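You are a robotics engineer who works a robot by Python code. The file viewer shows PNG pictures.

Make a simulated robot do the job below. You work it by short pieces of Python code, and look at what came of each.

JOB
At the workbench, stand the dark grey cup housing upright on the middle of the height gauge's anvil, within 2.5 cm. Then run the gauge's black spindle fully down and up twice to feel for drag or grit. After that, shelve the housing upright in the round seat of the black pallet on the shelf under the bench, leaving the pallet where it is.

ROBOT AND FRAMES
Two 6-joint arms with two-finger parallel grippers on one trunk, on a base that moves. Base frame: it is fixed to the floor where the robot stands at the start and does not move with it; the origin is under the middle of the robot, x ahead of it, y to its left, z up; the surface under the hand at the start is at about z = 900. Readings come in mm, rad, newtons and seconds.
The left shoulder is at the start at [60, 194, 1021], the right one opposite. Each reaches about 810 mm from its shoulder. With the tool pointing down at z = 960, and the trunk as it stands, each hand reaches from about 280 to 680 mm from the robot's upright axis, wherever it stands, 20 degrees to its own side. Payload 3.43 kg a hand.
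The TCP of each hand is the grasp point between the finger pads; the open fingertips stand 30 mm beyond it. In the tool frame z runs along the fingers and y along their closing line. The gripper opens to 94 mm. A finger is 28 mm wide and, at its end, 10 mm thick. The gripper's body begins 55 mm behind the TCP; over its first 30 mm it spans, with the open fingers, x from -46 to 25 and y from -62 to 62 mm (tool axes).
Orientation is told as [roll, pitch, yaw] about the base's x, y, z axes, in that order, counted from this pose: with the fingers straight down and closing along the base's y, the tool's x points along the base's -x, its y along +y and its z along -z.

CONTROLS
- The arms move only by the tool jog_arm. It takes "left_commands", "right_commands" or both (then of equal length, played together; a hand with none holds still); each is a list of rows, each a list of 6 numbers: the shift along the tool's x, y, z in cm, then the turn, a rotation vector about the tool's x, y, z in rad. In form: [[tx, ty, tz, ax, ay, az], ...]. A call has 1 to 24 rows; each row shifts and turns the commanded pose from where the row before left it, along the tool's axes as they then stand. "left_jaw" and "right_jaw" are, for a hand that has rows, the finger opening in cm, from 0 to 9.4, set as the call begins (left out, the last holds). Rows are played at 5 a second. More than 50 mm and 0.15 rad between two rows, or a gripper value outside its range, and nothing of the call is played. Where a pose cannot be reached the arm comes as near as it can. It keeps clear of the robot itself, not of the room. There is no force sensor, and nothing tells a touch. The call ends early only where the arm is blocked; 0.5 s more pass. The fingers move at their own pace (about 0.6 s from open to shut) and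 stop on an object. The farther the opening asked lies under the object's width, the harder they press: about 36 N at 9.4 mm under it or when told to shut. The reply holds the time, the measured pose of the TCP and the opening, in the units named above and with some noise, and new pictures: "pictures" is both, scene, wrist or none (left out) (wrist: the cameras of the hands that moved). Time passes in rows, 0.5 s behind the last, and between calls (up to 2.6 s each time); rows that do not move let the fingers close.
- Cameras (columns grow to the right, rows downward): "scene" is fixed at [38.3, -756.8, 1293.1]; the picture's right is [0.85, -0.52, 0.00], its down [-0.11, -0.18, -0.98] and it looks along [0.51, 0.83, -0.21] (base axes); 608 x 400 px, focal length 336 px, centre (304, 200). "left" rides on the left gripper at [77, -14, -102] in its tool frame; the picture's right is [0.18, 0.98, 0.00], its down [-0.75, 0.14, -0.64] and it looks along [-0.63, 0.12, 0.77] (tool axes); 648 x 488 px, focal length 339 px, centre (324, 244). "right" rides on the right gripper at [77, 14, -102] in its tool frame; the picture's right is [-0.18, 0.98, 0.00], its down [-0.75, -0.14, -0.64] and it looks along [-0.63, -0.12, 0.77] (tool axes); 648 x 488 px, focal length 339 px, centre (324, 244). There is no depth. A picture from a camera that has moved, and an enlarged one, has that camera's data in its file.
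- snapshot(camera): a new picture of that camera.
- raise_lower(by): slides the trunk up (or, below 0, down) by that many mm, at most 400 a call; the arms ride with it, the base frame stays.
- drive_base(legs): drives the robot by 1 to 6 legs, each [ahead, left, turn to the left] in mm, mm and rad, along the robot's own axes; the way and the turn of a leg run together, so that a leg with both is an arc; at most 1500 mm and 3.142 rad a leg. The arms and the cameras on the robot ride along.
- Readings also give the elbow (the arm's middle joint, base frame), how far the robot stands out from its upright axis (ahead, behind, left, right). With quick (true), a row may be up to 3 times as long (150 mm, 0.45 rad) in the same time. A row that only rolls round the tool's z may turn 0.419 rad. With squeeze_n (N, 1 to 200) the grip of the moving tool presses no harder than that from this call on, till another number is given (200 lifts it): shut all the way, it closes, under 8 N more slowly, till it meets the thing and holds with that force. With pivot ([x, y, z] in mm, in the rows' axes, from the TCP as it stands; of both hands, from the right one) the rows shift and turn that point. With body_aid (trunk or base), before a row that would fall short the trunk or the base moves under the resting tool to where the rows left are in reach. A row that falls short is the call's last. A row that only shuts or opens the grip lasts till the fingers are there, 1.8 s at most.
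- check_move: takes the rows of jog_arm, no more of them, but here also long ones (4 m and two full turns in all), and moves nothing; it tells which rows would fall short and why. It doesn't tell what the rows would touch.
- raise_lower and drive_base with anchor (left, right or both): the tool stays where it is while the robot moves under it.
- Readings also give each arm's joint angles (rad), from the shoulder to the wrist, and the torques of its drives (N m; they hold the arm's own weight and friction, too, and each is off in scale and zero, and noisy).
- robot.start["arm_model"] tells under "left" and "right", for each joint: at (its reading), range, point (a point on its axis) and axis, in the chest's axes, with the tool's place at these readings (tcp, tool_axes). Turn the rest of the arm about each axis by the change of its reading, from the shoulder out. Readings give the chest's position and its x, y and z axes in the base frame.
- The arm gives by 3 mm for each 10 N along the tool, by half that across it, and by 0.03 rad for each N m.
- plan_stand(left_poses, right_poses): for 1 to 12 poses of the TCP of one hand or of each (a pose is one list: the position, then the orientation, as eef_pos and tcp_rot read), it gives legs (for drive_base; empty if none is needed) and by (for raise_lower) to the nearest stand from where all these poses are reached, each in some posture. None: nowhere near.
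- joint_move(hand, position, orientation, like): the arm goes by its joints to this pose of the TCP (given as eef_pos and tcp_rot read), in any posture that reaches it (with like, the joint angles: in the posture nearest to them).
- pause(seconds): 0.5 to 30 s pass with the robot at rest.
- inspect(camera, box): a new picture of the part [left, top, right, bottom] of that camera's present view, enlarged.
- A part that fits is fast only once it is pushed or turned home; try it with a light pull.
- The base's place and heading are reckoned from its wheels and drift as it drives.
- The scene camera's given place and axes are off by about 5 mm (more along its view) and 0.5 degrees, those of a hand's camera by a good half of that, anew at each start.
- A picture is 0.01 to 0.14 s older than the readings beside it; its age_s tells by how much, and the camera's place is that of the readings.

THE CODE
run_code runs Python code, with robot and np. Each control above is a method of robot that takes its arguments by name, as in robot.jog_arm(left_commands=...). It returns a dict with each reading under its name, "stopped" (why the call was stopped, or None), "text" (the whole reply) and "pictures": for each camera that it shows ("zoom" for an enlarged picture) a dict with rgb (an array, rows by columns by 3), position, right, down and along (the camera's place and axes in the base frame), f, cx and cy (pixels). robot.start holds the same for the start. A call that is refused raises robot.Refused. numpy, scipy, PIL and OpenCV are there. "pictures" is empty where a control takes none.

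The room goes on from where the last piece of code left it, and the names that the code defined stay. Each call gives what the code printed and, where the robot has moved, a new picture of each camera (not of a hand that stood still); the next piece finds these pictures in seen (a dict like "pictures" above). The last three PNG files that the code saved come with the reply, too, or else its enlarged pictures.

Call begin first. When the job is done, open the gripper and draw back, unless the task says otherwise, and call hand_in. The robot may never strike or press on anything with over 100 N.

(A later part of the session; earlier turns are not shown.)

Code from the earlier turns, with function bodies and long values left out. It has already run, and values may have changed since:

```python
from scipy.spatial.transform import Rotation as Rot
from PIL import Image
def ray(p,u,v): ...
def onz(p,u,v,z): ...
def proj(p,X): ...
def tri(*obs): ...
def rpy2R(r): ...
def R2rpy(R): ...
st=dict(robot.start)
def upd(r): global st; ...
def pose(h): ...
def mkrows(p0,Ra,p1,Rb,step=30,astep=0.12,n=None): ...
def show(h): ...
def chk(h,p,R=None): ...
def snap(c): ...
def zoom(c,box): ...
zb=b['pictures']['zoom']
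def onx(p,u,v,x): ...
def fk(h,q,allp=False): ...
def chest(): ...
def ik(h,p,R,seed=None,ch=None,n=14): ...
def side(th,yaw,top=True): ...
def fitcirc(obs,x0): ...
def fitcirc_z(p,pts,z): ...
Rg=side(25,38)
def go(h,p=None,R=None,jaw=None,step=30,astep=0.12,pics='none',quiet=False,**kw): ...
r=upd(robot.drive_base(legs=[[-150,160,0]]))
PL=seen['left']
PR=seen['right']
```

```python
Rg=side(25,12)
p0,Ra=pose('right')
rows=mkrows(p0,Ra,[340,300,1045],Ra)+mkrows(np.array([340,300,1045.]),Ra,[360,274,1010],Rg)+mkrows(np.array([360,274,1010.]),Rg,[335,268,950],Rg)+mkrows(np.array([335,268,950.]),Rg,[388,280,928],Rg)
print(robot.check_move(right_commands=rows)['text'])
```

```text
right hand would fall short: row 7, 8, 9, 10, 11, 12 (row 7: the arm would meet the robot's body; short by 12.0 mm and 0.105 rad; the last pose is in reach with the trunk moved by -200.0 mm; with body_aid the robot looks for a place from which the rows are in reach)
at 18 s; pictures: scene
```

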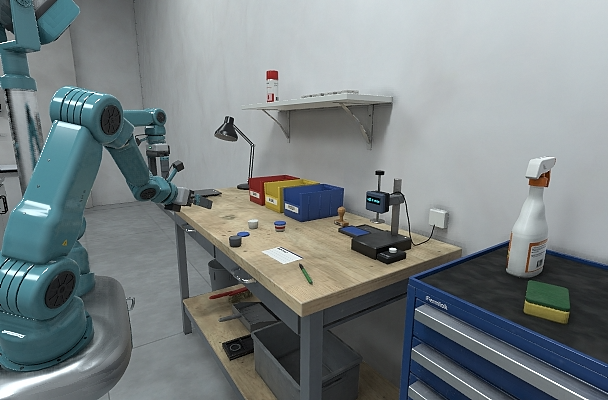

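```python
r=upd(robot.drive_base(legs=[[-20,220,0]]));print(st['robot x, y, heading']);show('right')
Rg=side(25,8)
p0,Ra=pose('right')
rows=mkrows(p0,Ra,[350,274,1010],Rg,45)+mkrows(np.array([350,274,1010.]),Rg,[325,272,955],Rg)+mkrows(np.array([325,272,955.]),Rg,[388,280,928],Rg)
print(robot.check_move(right_commands=rows)['text'])
print(ik('right',[388,279,928],Rg,seed=st['right_joint angles']))
```

```text
[-167.2, 375.2, -0.002]
right pos [ 258.2  551.6 1054.2] rpy [-0.004  1.143 -2.493] w 93.9 q [-0.92   0.539  0.     2.114 -2.409  0.536 -0.733] tau [-3.41 -8.27  0.15 -4.76 -0.42  0.72  0.  ] elbow [12.3, 236.5, 1311.9] chest [-166.7, 375.7, 1020.8]
every row is in reach
[]
at 22 s; pictures: scene, right, left
```

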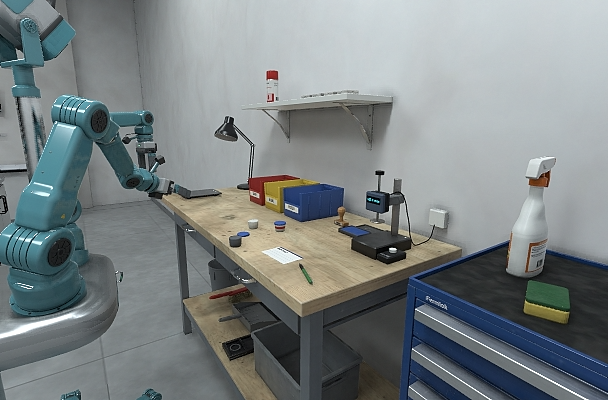

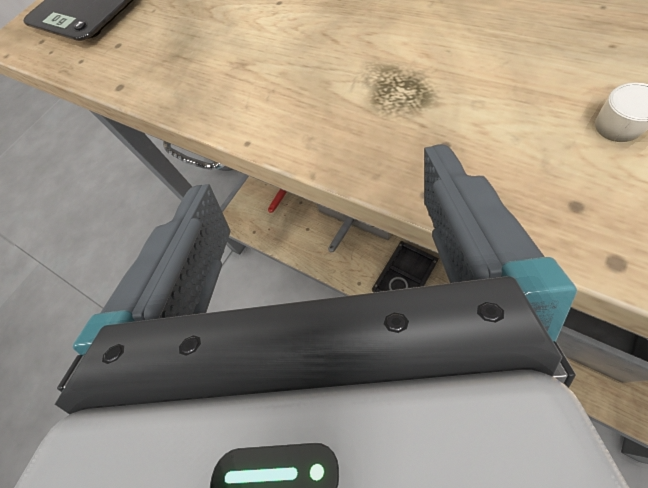

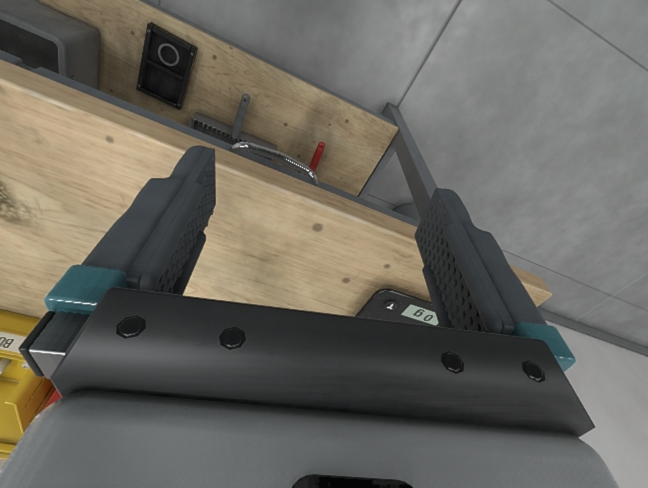

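```python
def trace(h,wps,q=None,ch=None,n=4):
    p0,Ra=pose(h);q=np.array(st[h+'_joint angles']) if q is None else q
    for p1,Rb in wps:
        rv=Rot.from_matrix(Ra.T@Rb).as_rotvec()
        for i in range(1,n+1):
            p=p0+(np.array(p1)-p0)*i/n;R=Ra@Rot.from_rotvec(rv*i/n).as_matrix()
            s=ik(h,p,R,seed=q,ch=ch)
            if s: q=s[0];print(p,q)
            else: print(p,'none',ik(h,p,R,ch=ch))
        p0,Ra=np.array(p1,float),Rb
for yw in (0,-8):
    Rg=side(25,yw);print(yw)
    trace('right',[([340,282,1000],Rg),([325,282,955],Rg),([388,282,928],Rg)],n=3)
```

```text
0
[ 285.467  461.733 1036.133] [-0.79   0.462  0.     2.272 -2.398  0.687 -0.692]
[ 312.733  371.867 1018.067] [-0.623  0.416  0.     2.364 -2.407  0.801 -0.656]
[ 340.  282. 1000.] [-0.426  0.404  0.     2.388 -2.431  0.88  -0.629]
[335. 282. 985.] [-0.416  0.442  0.     2.416 -2.474  0.929 -0.573]
[330. 282. 970.] [-0.406  0.483  0.     2.443 -2.514  0.981 -0.521]
[325. 282. 955.] [-0.396  0.528  0.     2.466 -2.55   1.036 -0.473]
[346. 282. 946.] [-0.358  0.579  0.     2.394 -2.584  1.016 -0.48 ]
[367. 282. 937.] [-0.324  0.629  0.     2.32  -2.612  0.992 -0.489]
[388. 282. 928.] [-0.295  0.679  0.     2.242 -2.635  0.965 -0.499]
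-8
[ 285.467  461.733 1036.133] [-0.814  0.475  0.     2.261 -2.32   0.723 -0.718]
[ 312.733  371.867 1018.067] [-0.672  0.448  0.     2.338 -2.265  0.869 -0.688]
[ 340.  282. 1000.] [-0.497  0.454  0.     2.343 -2.227  0.978 -0.662]
[335. 282. 985.] [-0.49   0.49   0.     2.371 -2.268  1.016 -0.601]
[330. 282. 970.] [-0.482  0.53   0.     2.397 -2.305  1.058 -0.542]
[325. 282. 955.] [-0.474  0.573  0.     2.419 -2.339  1.101 -0.487]
[346. 282. 946.] [-0.433  0.622  0.     2.349 -2.375  1.082 -0.498]
[367. 282. 937.] [-0.396  0.67   0.     2.276 -2.404  1.059 -0.512]
[388. 282. 928.] [-0.363  0.718  0.     2.199 -2.428  1.033 -0.528]
at 22 s; pictures: none, as the robot has not moved
```

```python
Rg=side(25,0)
r=go('right',[340,282,1000],Rg)
A1=snap('right');uv=proj(A1,[399,282,920]);a1=zoom('right',[uv[0]-70,uv[1]-52,uv[0]+70,uv[1]+52])
r=go('right',[325,282,955],Rg)
A2=snap('right');uv=proj(A2,[399,282,920]);a2=zoom('right',[uv[0]-70,uv[1]-52,uv[0]+70,uv[1]+52])
```

```text
right pos [ 341.3  280.4 1001.2] rpy [-0.01   1.133  3.133] w 93.9 q [-0.421  0.4    0.     2.389 -2.44   0.874 -0.623] tau [-4.47 -6.96  0.17 -4.06 -0.4   0.84  0.06] elbow [36.2, 145.5, 1306.5] chest [-165.7, 375.0, 1020.7]
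right pos [322.4 283.8 953.9] rpy [-0.008  1.135  3.133] w 93.9 q [-0.401  0.532  0.     2.473 -2.55   1.045 -0.463] tau [-4.47 -7.99  0.08 -3.05 -0.35  0.75 -0.01] elbow [68.3, 165.7, 1288.4] chest [-165.4, 374.7, 1020.7]
at 26 s; pictures: scene, right, 051_zoom.png, 054_zoom.png
```

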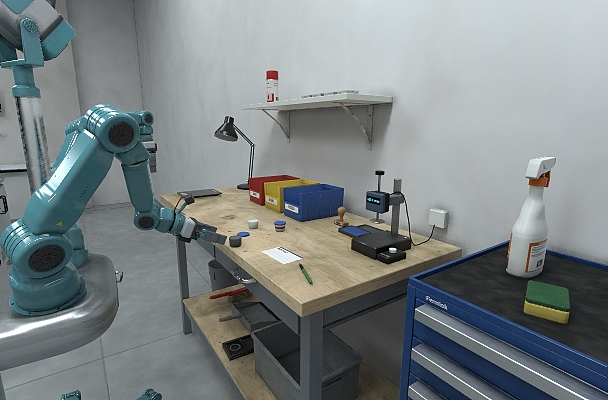

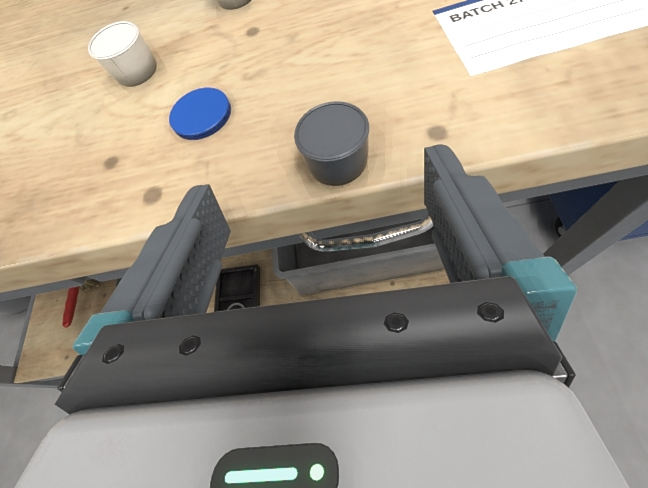

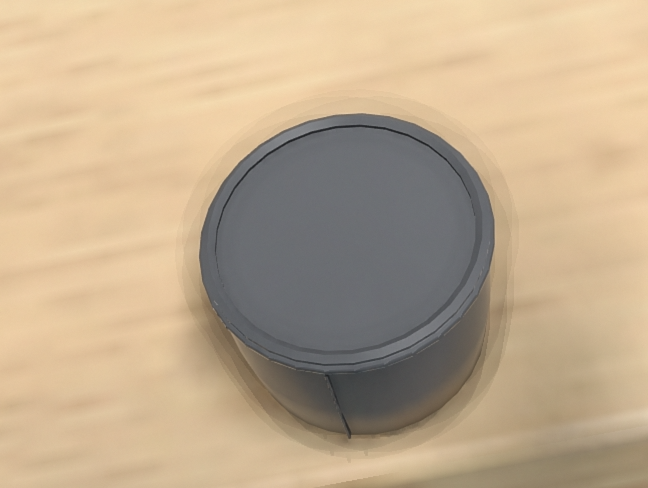

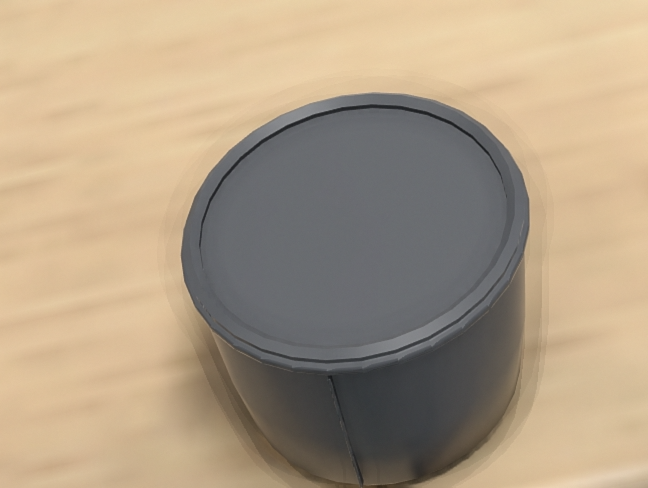

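```python
q1=[(200,262),(494,235),(360,114),(250,158),(450,143),(300,122),(484,190)]
q2=[(181,256),(529,205),(378,92),(240,140),(480,119),(300,106),(516,160)]
q1b=[(350,373),(260,354),(440,335)];q2b=[(345,375),(240,352),(460,332)]
print(fitcirc([(a1,q1+q1b),(a2,q2+q2b)],[397,282,930,20]))
for z in (926,928,930,932): print(z,fitcirc_z(a1,q1+q1b,z),fitcirc_z(a2,q2+q2b,z))
b1=[(350,434),(290,411),(420,421),(465,385),(480,355),(265,388)]
for z in (898,900,902): print(z,fitcirc_z(a1,b1,z))
print('seam',tri((a1,349,435),(a2,361,485)),tri((a1,329,374),(a2,331,376)))
for nm,p in (('A1',A1),('A2',A2)): print(p['position'])
```

```text
(array([397.463, 278.777, 924.077,  21.045]), np.float64(0.7947795435623028))
926 (array([396.349, 279.026,  20.656]), np.float64(0.5704082662230299)) (array([395.518, 278.254,  20.936]), np.float64(0.47265199126318436))
928 (array([395.099, 278.884,  20.434]), np.float64(0.5642748439287999)) (array([393.608, 278.11 ,  20.636]), np.float64(0.4658853196073416))
930 (array([393.849, 278.741,  20.212]), np.float64(0.5581414218024996)) (array([391.698, 277.966,  20.336]), np.float64(0.45911864807629144))
932 (array([392.599, 278.599,  19.99 ]), np.float64(0.5520079995911118)) (array([389.788, 277.822,  20.036]), np.float64(0.4523519765604256))
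898 (array([397.476, 279.086,  18.41 ]), np.float64(0.18779347229860477))
900 (array([396.379, 278.961,  18.238]), np.float64(0.18603839315797543))
902 (array([395.282, 278.837,  18.066]), np.float64(0.18428331397241138))
seam (array([380.379, 283.349, 896.014]), [0.5, 0.5]) (array([377.943, 283.139, 921.774]), [0.4, 0.4])
[ 280.1  265.8 1112. ]
[ 262.1  268.2 1065.7]
at 26 s; pictures: none, as the robot has not moved
```

```python
Rg=side(20,0)
r=go('right',[345,278.5,942],Rg,step=15)
r=go('right',[384,278.6,929],Rg,step=10)
s=zoom('scene',[170,200,270,270])
```

```text
right pos [345.6 277.7 942.4] rpy [ 0.021  1.227 -3.12 ] w 93.9 q [-0.333  0.635  0.     2.424 -2.674  1.175 -0.415] tau [-4.56 -8.15  0.22 -2.31 -0.46  0.95  0.03] elbow [95.9, 167.5, 1267.2] chest [-165.8, 374.8, 1020.7]
right pos [386.7 277.5 928.7] rpy [ 0.011  1.216 -3.133] w 93.9 q [-0.278  0.71   0.     2.279 -2.714  1.098 -0.442] tau [-4.55 -9.35  0.13 -2.99 -0.55  0.92  0.04] elbow [118.2, 164.9, 1249.7] chest [-165.5, 374.8, 1020.7]
at 28 s; pictures: scene, right, 058_zoom.png
```

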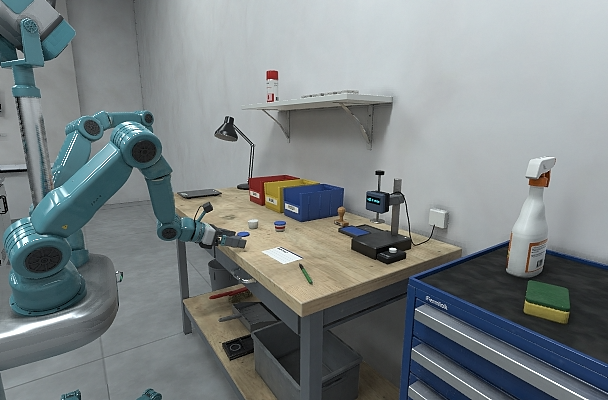

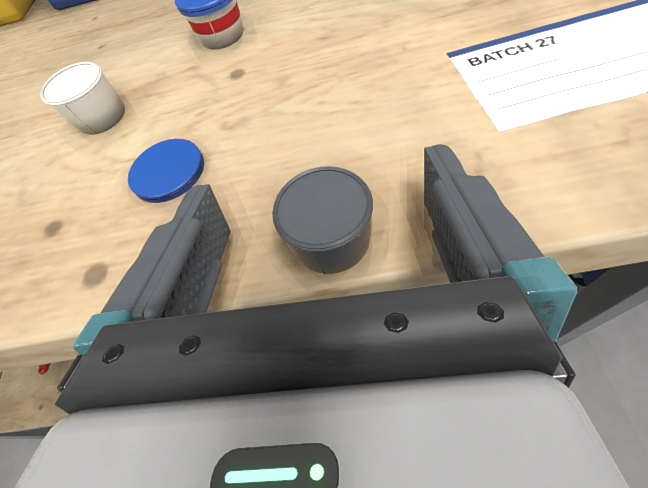

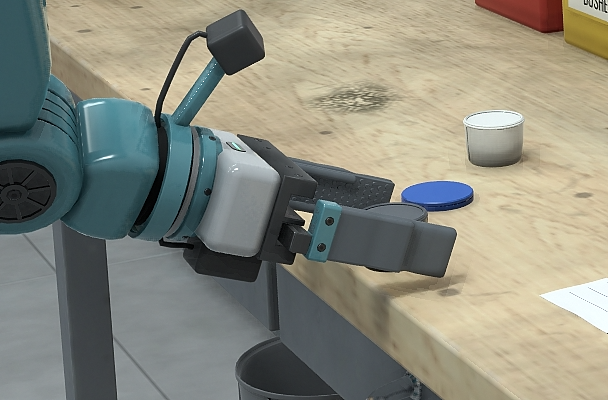

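```python
r=upd(robot.jog_arm(right_commands=[[0]*6]*6,right_jaw=0,squeeze_n=15,pictures='none'));show('right')
grasp1=pose('right')
H0=snap('right');h0=zoom('right',[230,140,420,290])
r=go('right',pose('right')[0]+[0,0,25],step=8)
H1=snap('right');h1=zoom('right',[230,140,420,290])
s=zoom('scene',[190,205,260,260])
```

```text
right pos [386.7 277.4 928.7] rpy [ 0.007  1.217 -3.137] w 40.1 q [-0.278  0.709  0.     2.279 -2.714  1.098 -0.44 ] tau [-5.2  -9.66  0.31 -2.91 -0.47  0.89  0.  ] elbow [118.2, 164.9, 1249.7] chest [-165.4, 374.7, 1020.7]
right pos [384.2 280.3 953.7] rpy [ 0.009  1.217 -3.135] w 40.1 q [-0.311  0.634  0.     2.286 -2.662  1.038 -0.482] tau [-4.66 -9.85  0.08 -3.   -0.59  0.94  0.06] elbow [101.5, 161.7, 1262.9] chest [-165.6, 374.7, 1020.7]
at 34 s; pictures: scene, right, 062_zoom.png, 065_zoom.png, 066_zoom.png
```

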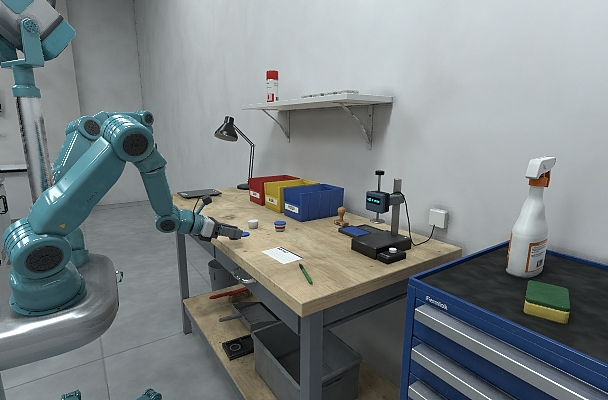

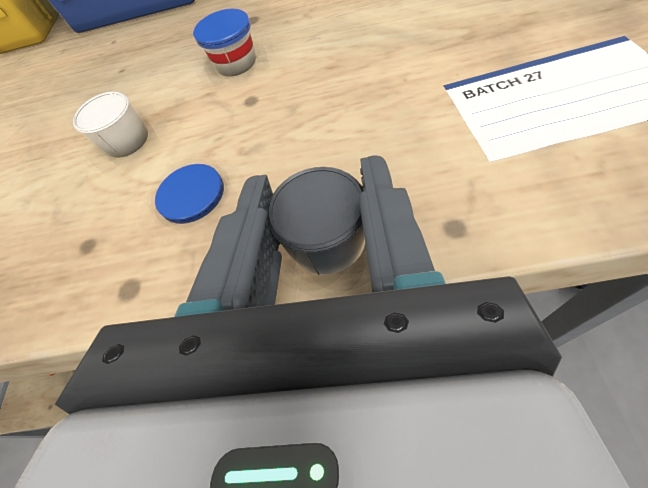

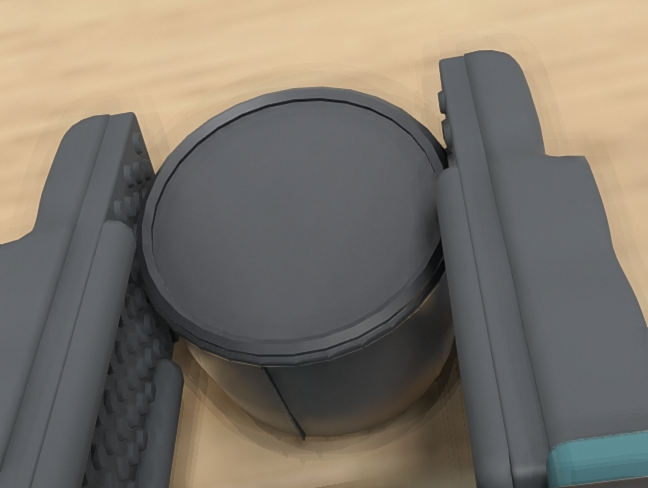

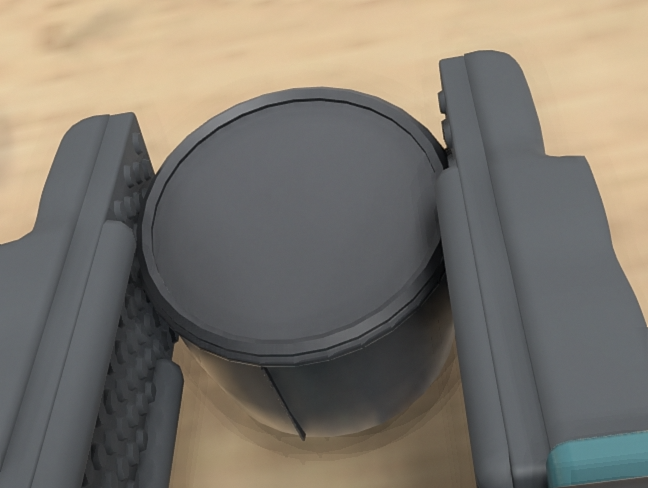

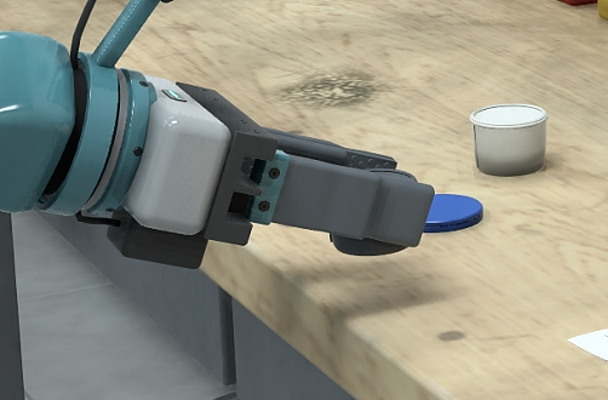

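```python
r=go('right',[384,280,1030],side(20,0),step=20)
ch=(np.array([10,110,1020.7]),np.eye(3))
for p in ([660,0,985],[772,0,970],[768,0,1160]): print(ik('right',p,side(20,2),ch=ch,seed=[-0.3,0.9,0,1.5,-2.4,0.7,-0.8]))
r=upd(robot.drive_base(legs=[[120,-265,0],[55,0,0]]));print(st['robot x, y, heading']);show('right')
```

```text
right pos [ 383.6  279.9 1032.2] rpy [-0.014  1.222  3.128] w 40.1 q [-0.387  0.426  0.     2.248 -2.484  0.848 -0.661] tau [-3.97 -7.55  0.21 -4.19 -0.7   0.85  0.07] elbow [44.8, 145.4, 1301.4] chest [-165.2, 374.7, 1020.7]
[array([-0.21 ,  0.68 ,  0.   ,  1.903, -2.696,  0.709, -0.617])]
[array([-0.155,  0.966,  0.   ,  1.331, -2.571,  0.441, -0.815])]
[array([-0.279,  0.759,  0.   ,  1.067, -1.286,  0.364, -2.118])]
[6.5, 121.2, 0.003]
right pos [ 560.3   26.8 1029.9] rpy [-0.014  1.219  3.131] w 40.1 q [-0.387  0.428  0.     2.246 -2.484  0.848 -0.661] tau [-4.07 -7.82  0.3  -4.39 -0.65  0.69  0.04] elbow [219.4, -109.9, 1298.8] chest [9.6, 119.5, 1021.4]
at 41 s; pictures: scene, right, left
```

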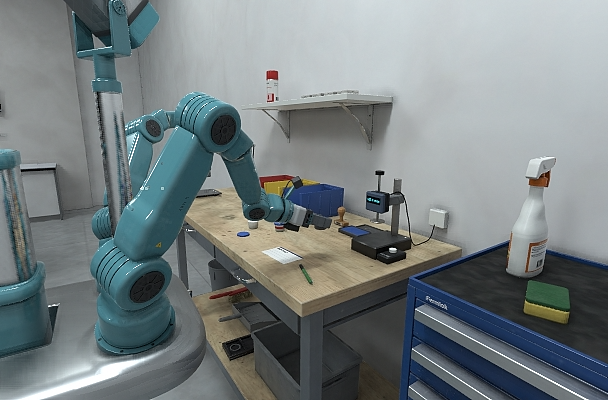

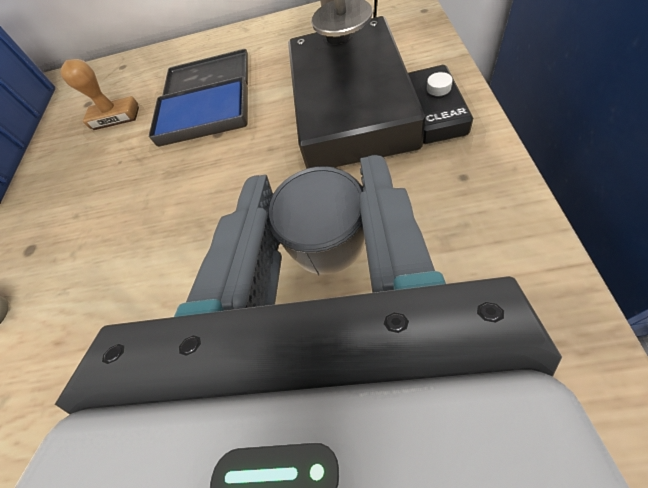

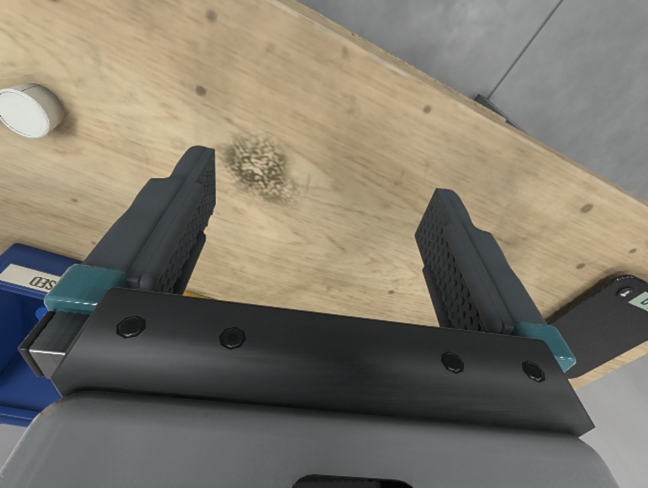

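```python
B1=seen['right']
b1z=zoom('right',[260,0,490,172])
Rg=side(20,2)
r=go('right',[650,-4,990],Rg,step=20)
B2=snap('right')
b2z=zoom('right',[200,0,500,226])
```

```text
right pos [646.9  -2.4 991.4] rpy [ 0.003  1.228 -3.103] w 40.1 q [-0.188  0.634  0.     1.955 -2.735  0.714 -0.593] tau [ -6.39 -10.45   0.11  -4.02  -0.4    0.85  -0.01] elbow [283.2, -115.1, 1256.6] chest [7.3, 120.8, 1021.4]
at 43 s; pictures: scene, right, 071_zoom.png, 074_zoom.png
```

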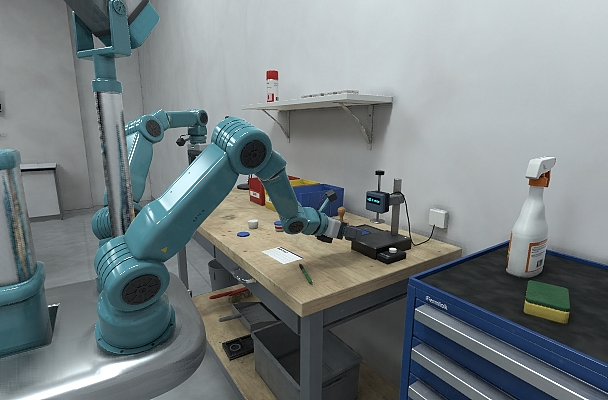

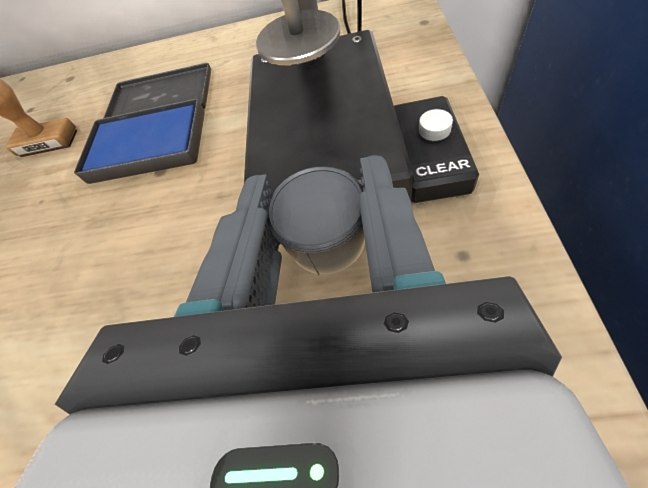

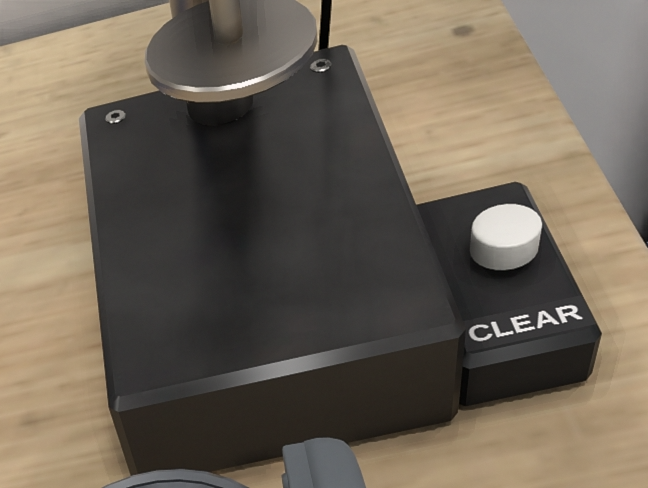

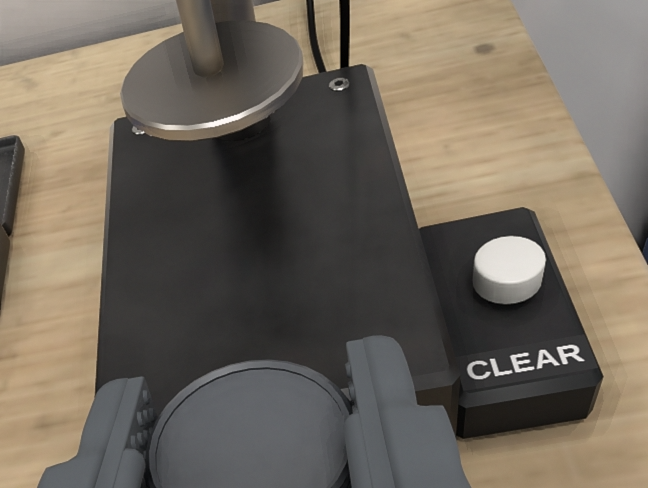

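```python
print('screwR',tri((b1z,321,66),(b2z,339,85)),onz(b1z,321,66,940),onz(b2z,339,85,940))
print('screwL',onz(b1z,115,117,940))
print('btn',tri((b1z,506,224),(b2z,509,259)))
cs=[(86,111),(344,46),(452,326),(119,397)]
C=np.array([onz(b1z,u,v,940) for u,v in cs]);print(C,C.mean(0))
f1=[(146,60),(200,88),(270,77),(316,32),(160,27)];f2=[(122,95),(180,128),(250,114),(303,60),(150,52),(275,28)]
print(fitcirc([(b1z,f1),(b2z,f2)],[776,0,1004,24]))
for z in (1002,1004,1006): print(fitcirc_z(b2z,f2,z))
```

```text
screwR (array([854.921, -25.588, 942.073]), [0.7, 0.7]) [857.428 -26.05  940.   ] [859.955 -25.533 940.   ]
screwL [854.052  50.847 940.   ]
btn (array([765.702, -71.582, 929.206]), [0.6, 0.6])
[[862.327  61.881 940.   ]
 [867.1   -35.761 940.   ]
 [711.923 -43.94  940.   ]
 [708.025  53.237 940.   ]] [787.344   8.854 940.   ]
(array([ 763.933,    6.951, 1002.096,   22.48 ]), np.float64(1.448793756103509))
(array([764.581,   7.173,  22.251]), np.float64(0.4439780827631843))
(array([760.672,   6.626,  21.782]), np.float64(0.43461145588430483))
(array([756.763,   6.078,  21.312]), np.float64(0.42524482954235054))
at 43 s; pictures: none, as the robot has not moved
```

```python
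r=go('right',[690,5,981],Rg,step=15)
r=go('right',[722,6,977],Rg,step=10)
B3=snap('right')
s=zoom('scene',[325,175,415,265])
```

```text
right pos [691.3   6.4 981.7] rpy [-0.008  1.22  -3.112] w 40.1 q [-0.18   0.749  0.     1.758 -2.7    0.63  -0.642] tau [ -6.42 -12.47   0.07  -4.29  -0.51   0.86   0.01] elbow [304.9, -103.6, 1232.4] chest [7.0, 120.8, 1021.4]
right pos [722.5   4.6 976.1] rpy [-0.009  1.22  -3.114] w 40.1 q [-0.161  0.826  0.     1.606 -2.681  0.559 -0.681] tau [ -6.65 -13.43   0.37  -4.37  -0.49   0.85   0.06] elbow [320.7, -101.6, 1216.0] chest [7.1, 120.8, 1021.4]
at 45 s; pictures: scene, right, 079_zoom.png
```

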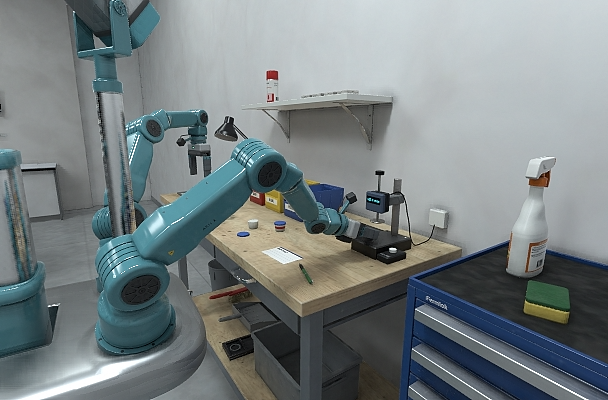

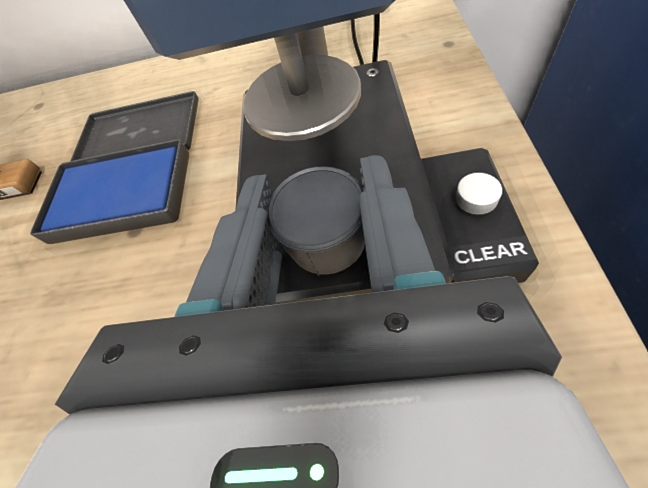

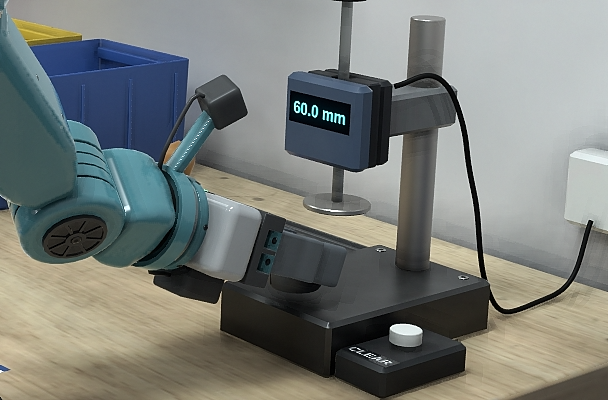

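```python
b3z=zoom('right',[220,30,400,165])
```

```text
at 45 s; pictures: 081_zoom.png
```

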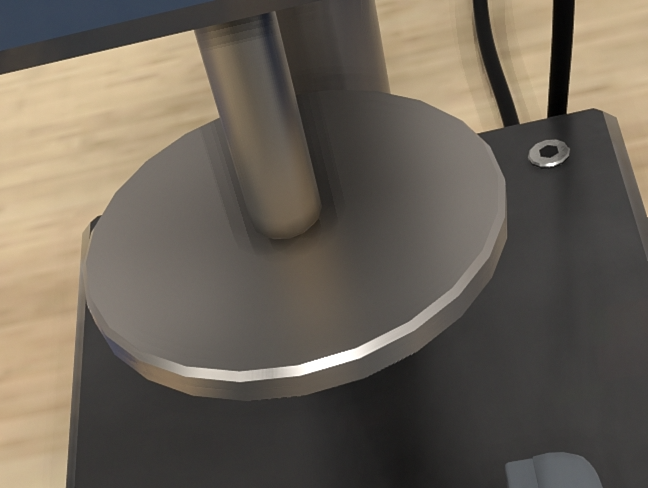

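```python
f3=[(85,270),(150,157),(370,91),(470,128),(506,200),(442,302),(300,374),(190,377),(110,335)]
print(fitcirc([(b1z,f1),(b2z,f2),(b3z,f3)],[776,0,1004,24]),fitcirc([(b2z,f2),(b3z,f3)],[776,0,1004,24]))
print('screwR',tri((b1z,321,66),(b2z,339,85),(b3z,548,153)))
print('btn',tri((b1z,506,224),(b2z,509,259),(B3,481,189)))
r=go('right',[745,6.5,975],Rg,step=8)
s=zoom('scene',[325,175,415,265])
```

```text
(array([770.117,   7.308, 999.16 ,  23.275]), np.float64(1.528842062471071)) (array([770.643,   7.671, 999.004,  23.337]), np.float64(1.1656919633847664))
screwR (array([868.037, -26.595, 935.121]), [0.9, 0.9, 0.5])
btn (array([759.684, -70.326, 934.327]), [0.7, 1.0, 1.1])
right pos [745.3   6.3 975.7] rpy [ 0.028  1.221 -3.077] w 40.1 q [-0.157  0.887  0.     1.484 -2.634  0.506 -0.75 ] tau [ -6.45 -13.06   0.31  -4.98  -0.46   0.66   0.05] elbow [333.0, -92.4, 1197.4] chest [7.2, 120.8, 1021.4]
at 46 s; pictures: scene, right, 083_zoom.png
```

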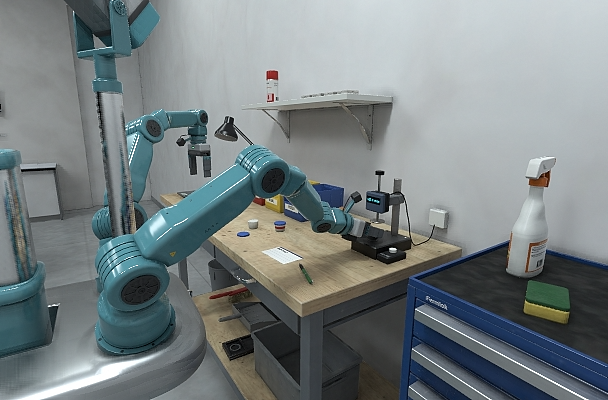

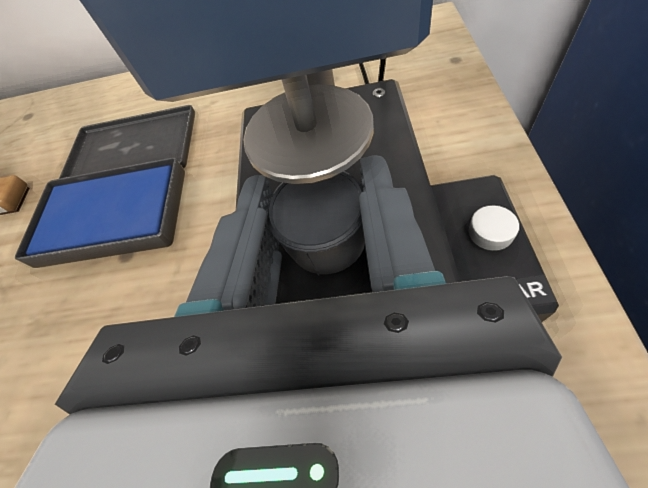

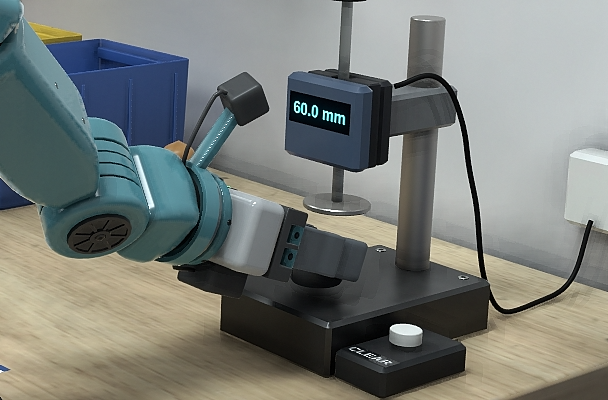

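```python
r=go('right',[768,7,972],Rg,step=8)
def nudge(h,d,n=1,**kw):
    R=pose(h)[1];t=R.T@np.array(d,float)/10/n
    r=upd(robot.jog_arm(**{h+'_commands':[[*map(float,t),0,0,0]]*n},pictures='none',**kw))
    bad=[l for l in r['text'].split('\n') if 'reach' in l or 'short' in l or 'block' in l]
    if bad: print(bad)
    return r
def brief(h): print(np.array(st[h+'_eef_pos']),np.array(st[h+'_tcp_rot']),st[h+'_gripper_width'],np.array(st[h+'_joint torques']))
ims=[zoom('scene',[350,215,395,250])['rgb']]
for i in range(3):
    nudge('right',[0,0,-2]);brief('right')
    ims.append(zoom('scene',[350,215,395,250])['rgb'])
Image.fromarray(np.vstack([np.hstack(ims[:2]),np.hstack(ims[2:])])).save('low.png')
```

```text
right pos [767.4   6.8 969.8] rpy [-0.009  1.222 -3.122] w 40.1 q [-0.152  0.96   0.     1.34  -2.566  0.445 -0.813] tau [ -7.56 -13.91   0.21  -5.3   -0.32   0.67  -0.02] elbow [346.1, -86.9, 1177.9] chest [7.2, 120.8, 1021.4]
[768.    7.6 968.7] [-0.006  1.223 -3.119] 40.1 [ -6.88 -13.85   0.26  -4.72  -0.32   0.71   0.01]
[767.9   7.5 968.7] [-0.006  1.223 -3.12 ] 40.1 [ -6.62 -12.59   0.29  -4.39  -0.27   0.51   0.04]
[768.    7.5 968.5] [-0.011  1.227 -3.124] 40.1 [-4.87 -9.87  0.28 -2.81  0.04  0.    0.01]
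at 48 s; pictures: scene, right, low.png
```

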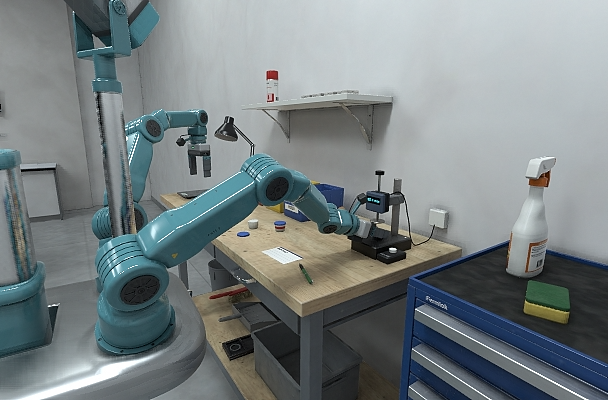

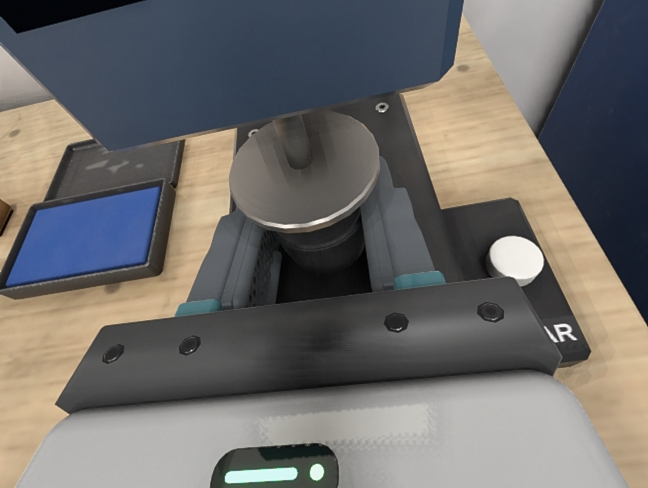

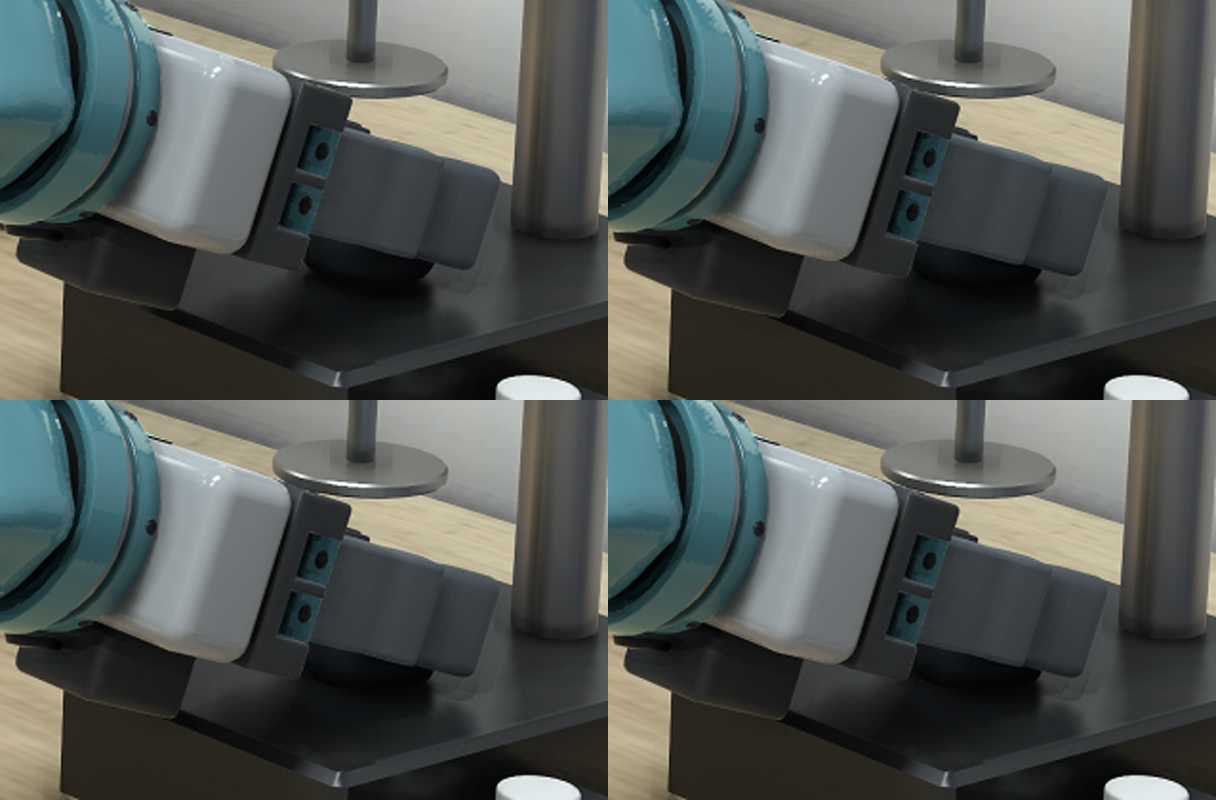

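```python
nudge('right',[0,0,3]);brief('right')
place1=pose('right')
upd(robot.jog_arm(right_commands=[[0]*6]*4,right_jaw=7.0,pictures='none'));brief('right')
nudge('right',[-20,-0.7,5],n=3);brief('right')
nudge('right',[-70,-2.5,10],n=6);brief('right')
C1=snap('right')
s=zoom('scene',[345,165,420,265])
c1=zoom('right',[200,0,460,200])
```

```text
[768.1   7.4 968.6] [-0.007  1.224 -3.122] 40.1 [ -6.6  -12.87   0.28  -3.71  -0.12   0.31  -0.07]
[768.1   7.  968.3] [-0.009  1.224 -3.124] 70.1 [ -7.29 -14.14   0.37  -4.93  -0.38   0.68   0.03]
[748.3   8.  972.6] [-0.009  1.224 -3.122] 70.1 [ -7.17 -13.03   0.28  -5.22  -0.32   0.62  -0.01]
[677.9   3.9 982.3] [-0.009  1.224 -3.124] 70.1 [ -6.31 -11.24   0.42  -4.54  -0.31   0.72  -0.02]
at 53 s; pictures: scene, right, 099_zoom.png, 100_zoom.png
```

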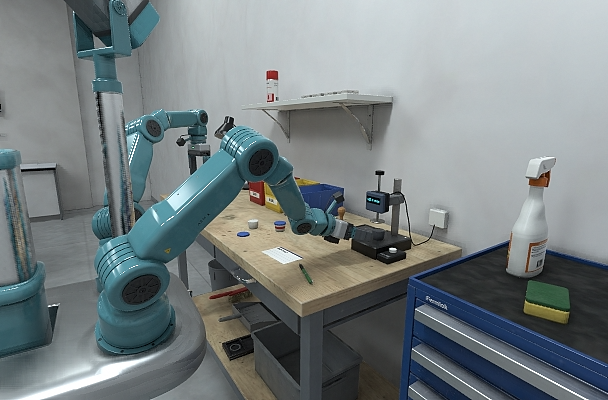

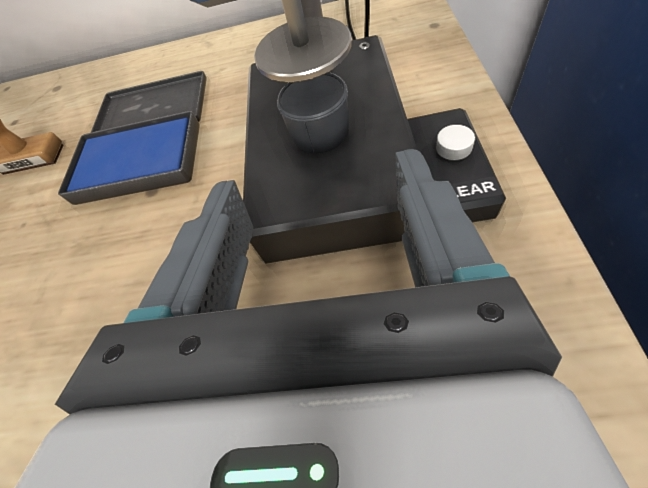

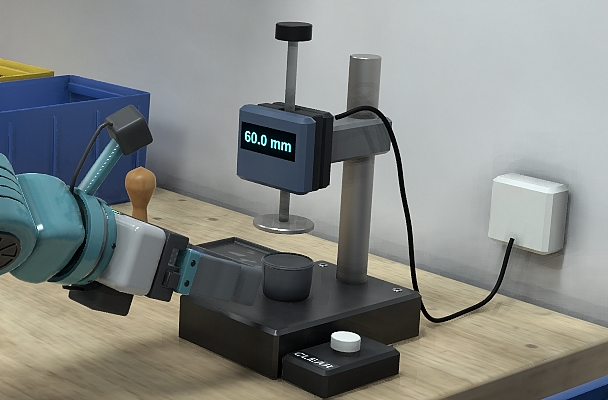

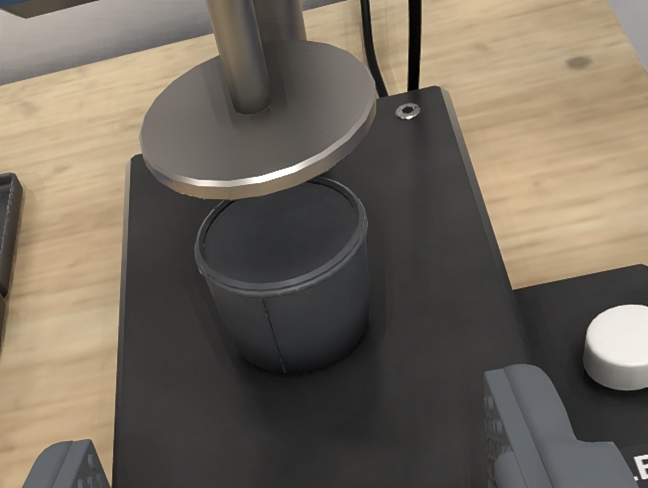

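```python
print('cup base',fitcirc_z(c1,[(286,374),(250,363),(330,365),(360,342),(370,318)],940))
print('cup rim',fitcirc_z(c1,[(196,255),(215,208),(330,179),(367,222),(265,295),(330,276),(215,283)],968))
print('foot',fitcirc_z(c1,[(140,135),(175,80),(310,42),(360,60),(377,92),(330,152),(230,186),(170,175)],1003))
Rk=side(15,2)
trace('right',[([680,4,1170],Rk),([760,7,1160],Rk),([760,7,1127],Rk)],n=3)
r=go('right',[680,4,1170],Rk,step=20)
K1=snap('right');uv=proj(K1,[770,7,1156]);k1=zoom('right',[uv[0]-70,uv[1]-52,uv[0]+70,uv[1]+52])
```

```text
cup base (array([778.854,   9.577,  17.886]), np.float64(0.022189613869997515))
cup rim (array([777.681,   9.366,  20.468]), np.float64(0.37414603904515076))
foot (array([765.74 ,   6.9  ,  22.404]), np.float64(0.3722850511111737))
[ 678.6      3.933 1044.867] [-0.23   0.608  0.     1.79  -2.571  0.581 -0.759]
[ 679.3      3.967 1107.433] [-0.273  0.519  0.     1.722 -2.381  0.494 -0.961]
[ 680.    4. 1170.] [-0.316  0.457  0.     1.617 -2.107  0.427 -1.255]
[ 706.667    5.    1166.667] [-0.297  0.537  0.     1.495 -2.049  0.392 -1.327]
[ 733.333    6.    1163.333] [-0.281  0.622  0.     1.358 -1.952  0.357 -1.438]
[ 760.    7. 1160.] [-0.266  0.715  0.     1.202 -1.799  0.324 -1.606]
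[ 760.    7. 1149.] [-0.259  0.72   0.     1.23  -1.901  0.327 -1.502]
[ 760.    7. 1138.] [-0.252  0.727  0.     1.255 -1.997  0.333 -1.403]
[ 760.    7. 1127.] [-0.245  0.735  0.     1.278 -2.088  0.341 -1.31 ]
right pos [ 681.     4.4 1168. ] rpy [-0.015  1.307 -3.12 ] w 70.1 q [-0.314  0.459  0.     1.611 -2.1    0.421 -1.26 ] tau [-6.07 -9.63  0.4  -5.39 -0.57  0.4   0.06] elbow [232.4, -112.8, 1291.0] chest [8.1, 120.2, 1021.3]
at 55 s; pictures: scene, right, 104_zoom.png
```

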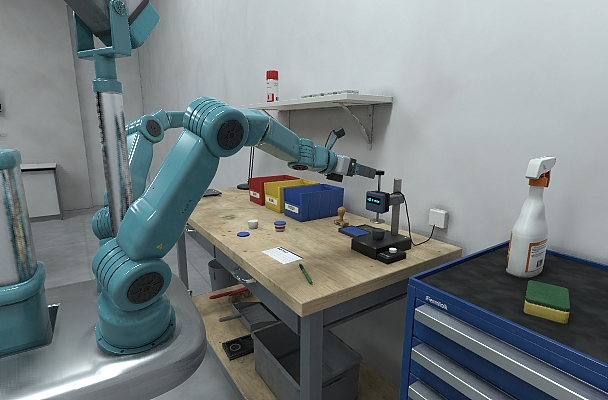

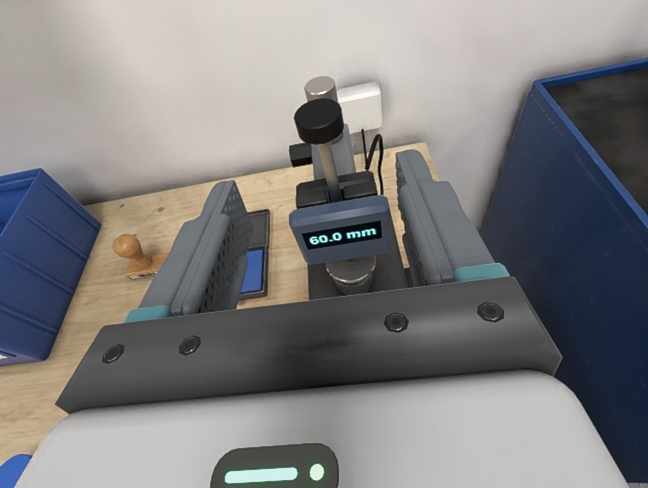

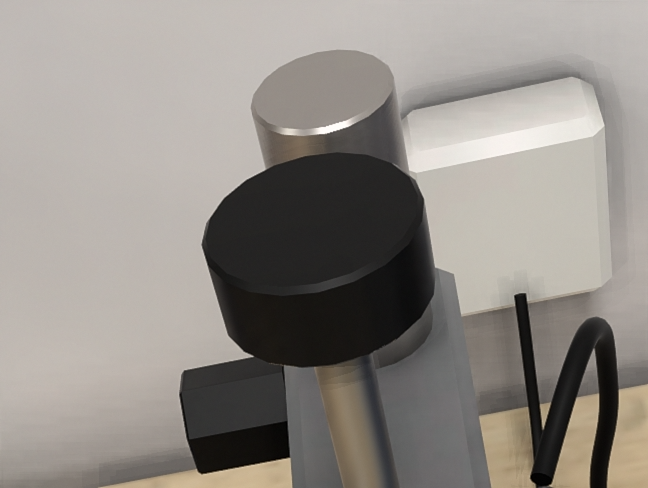

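```python
kk1=[(202,245),(222,197),(330,152),(400,168),(424,200),(375,272),(280,294),(222,277)]
for z in (1160,1163,1166): print(z,fitcirc_z(k1,kk1,z))
r=go('right',[725,6,1162],Rk,step=15)
K2=snap('right');uv=proj(K2,[768,7,1156]);k2=zoom('right',[uv[0]-70,uv[1]-52,uv[0]+70,uv[1]+52])
```

```text
1160 (array([769.293,   7.748,  13.525]), np.float64(0.3702611541962071))
1163 (array([764.769,   7.148,  13.156]), np.float64(0.36014473049795015))
1166 (array([760.245,   6.548,  12.786]), np.float64(0.35002830622450887))
right pos [ 723.7    4.7 1163.6] rpy [-0.002  1.313 -3.107] w 70.1 q [-0.283  0.593  0.     1.41  -2.016  0.367 -1.372] tau [ -6.23 -11.48   0.15  -5.27  -0.51   0.29   0.03] elbow [268.0, -104.5, 1270.8] chest [7.8, 120.2, 1021.8]
at 57 s; pictures: scene, right, 108_zoom.png
```

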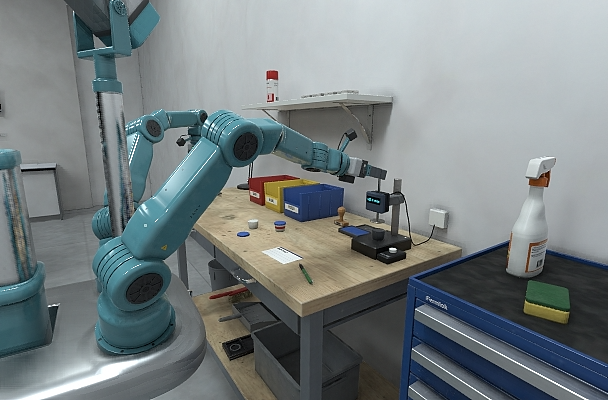

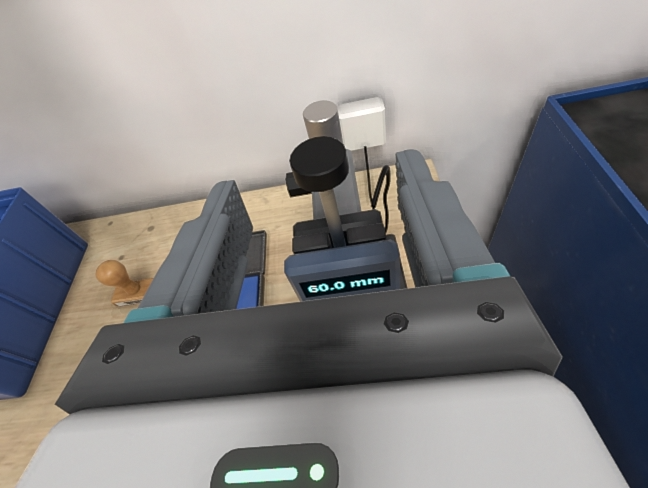

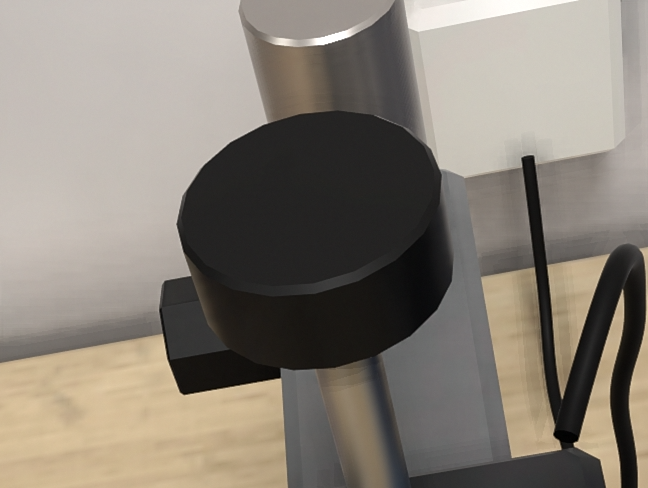

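```python
kk2=[(177,222),(205,163),(335,111),(410,130),(441,175),(385,265),(280,296),(205,275)]
x,e=fitcirc([(k1,kk1),(k2,kk2)],[768,7,1160,13]);print(x,e)
for z in (1158,1160,1163): print(z,fitcirc_z(k2,kk2,z))
r=go('right',[759,7.3,1157],Rk,step=10)
s=zoom('scene',[335,140,415,240])
```

```text
[ 776.678    8.933 1155.137   14.193] 0.4738596544014744
1158 (array([773.26 ,   8.578,  13.888]), np.float64(0.05588971239569496))
1160 (array([770.843,   8.178,  13.625]), np.float64(0.05483219659894445))
1163 (array([767.217,   7.577,  13.231]), np.float64(0.05324592291405672))
right pos [ 758.     7.7 1156.6] rpy [ 0.026  1.308 -3.078] w 70.1 q [-0.267  0.716  0.     1.211 -1.82   0.328 -1.59 ] tau [ -6.6  -12.99   0.02  -5.37  -0.49   0.05   0.08] elbow [293.0, -90.0, 1247.1] chest [8.0, 120.3, 1021.8]
at 58 s; pictures: scene, right, 111_zoom.png
```

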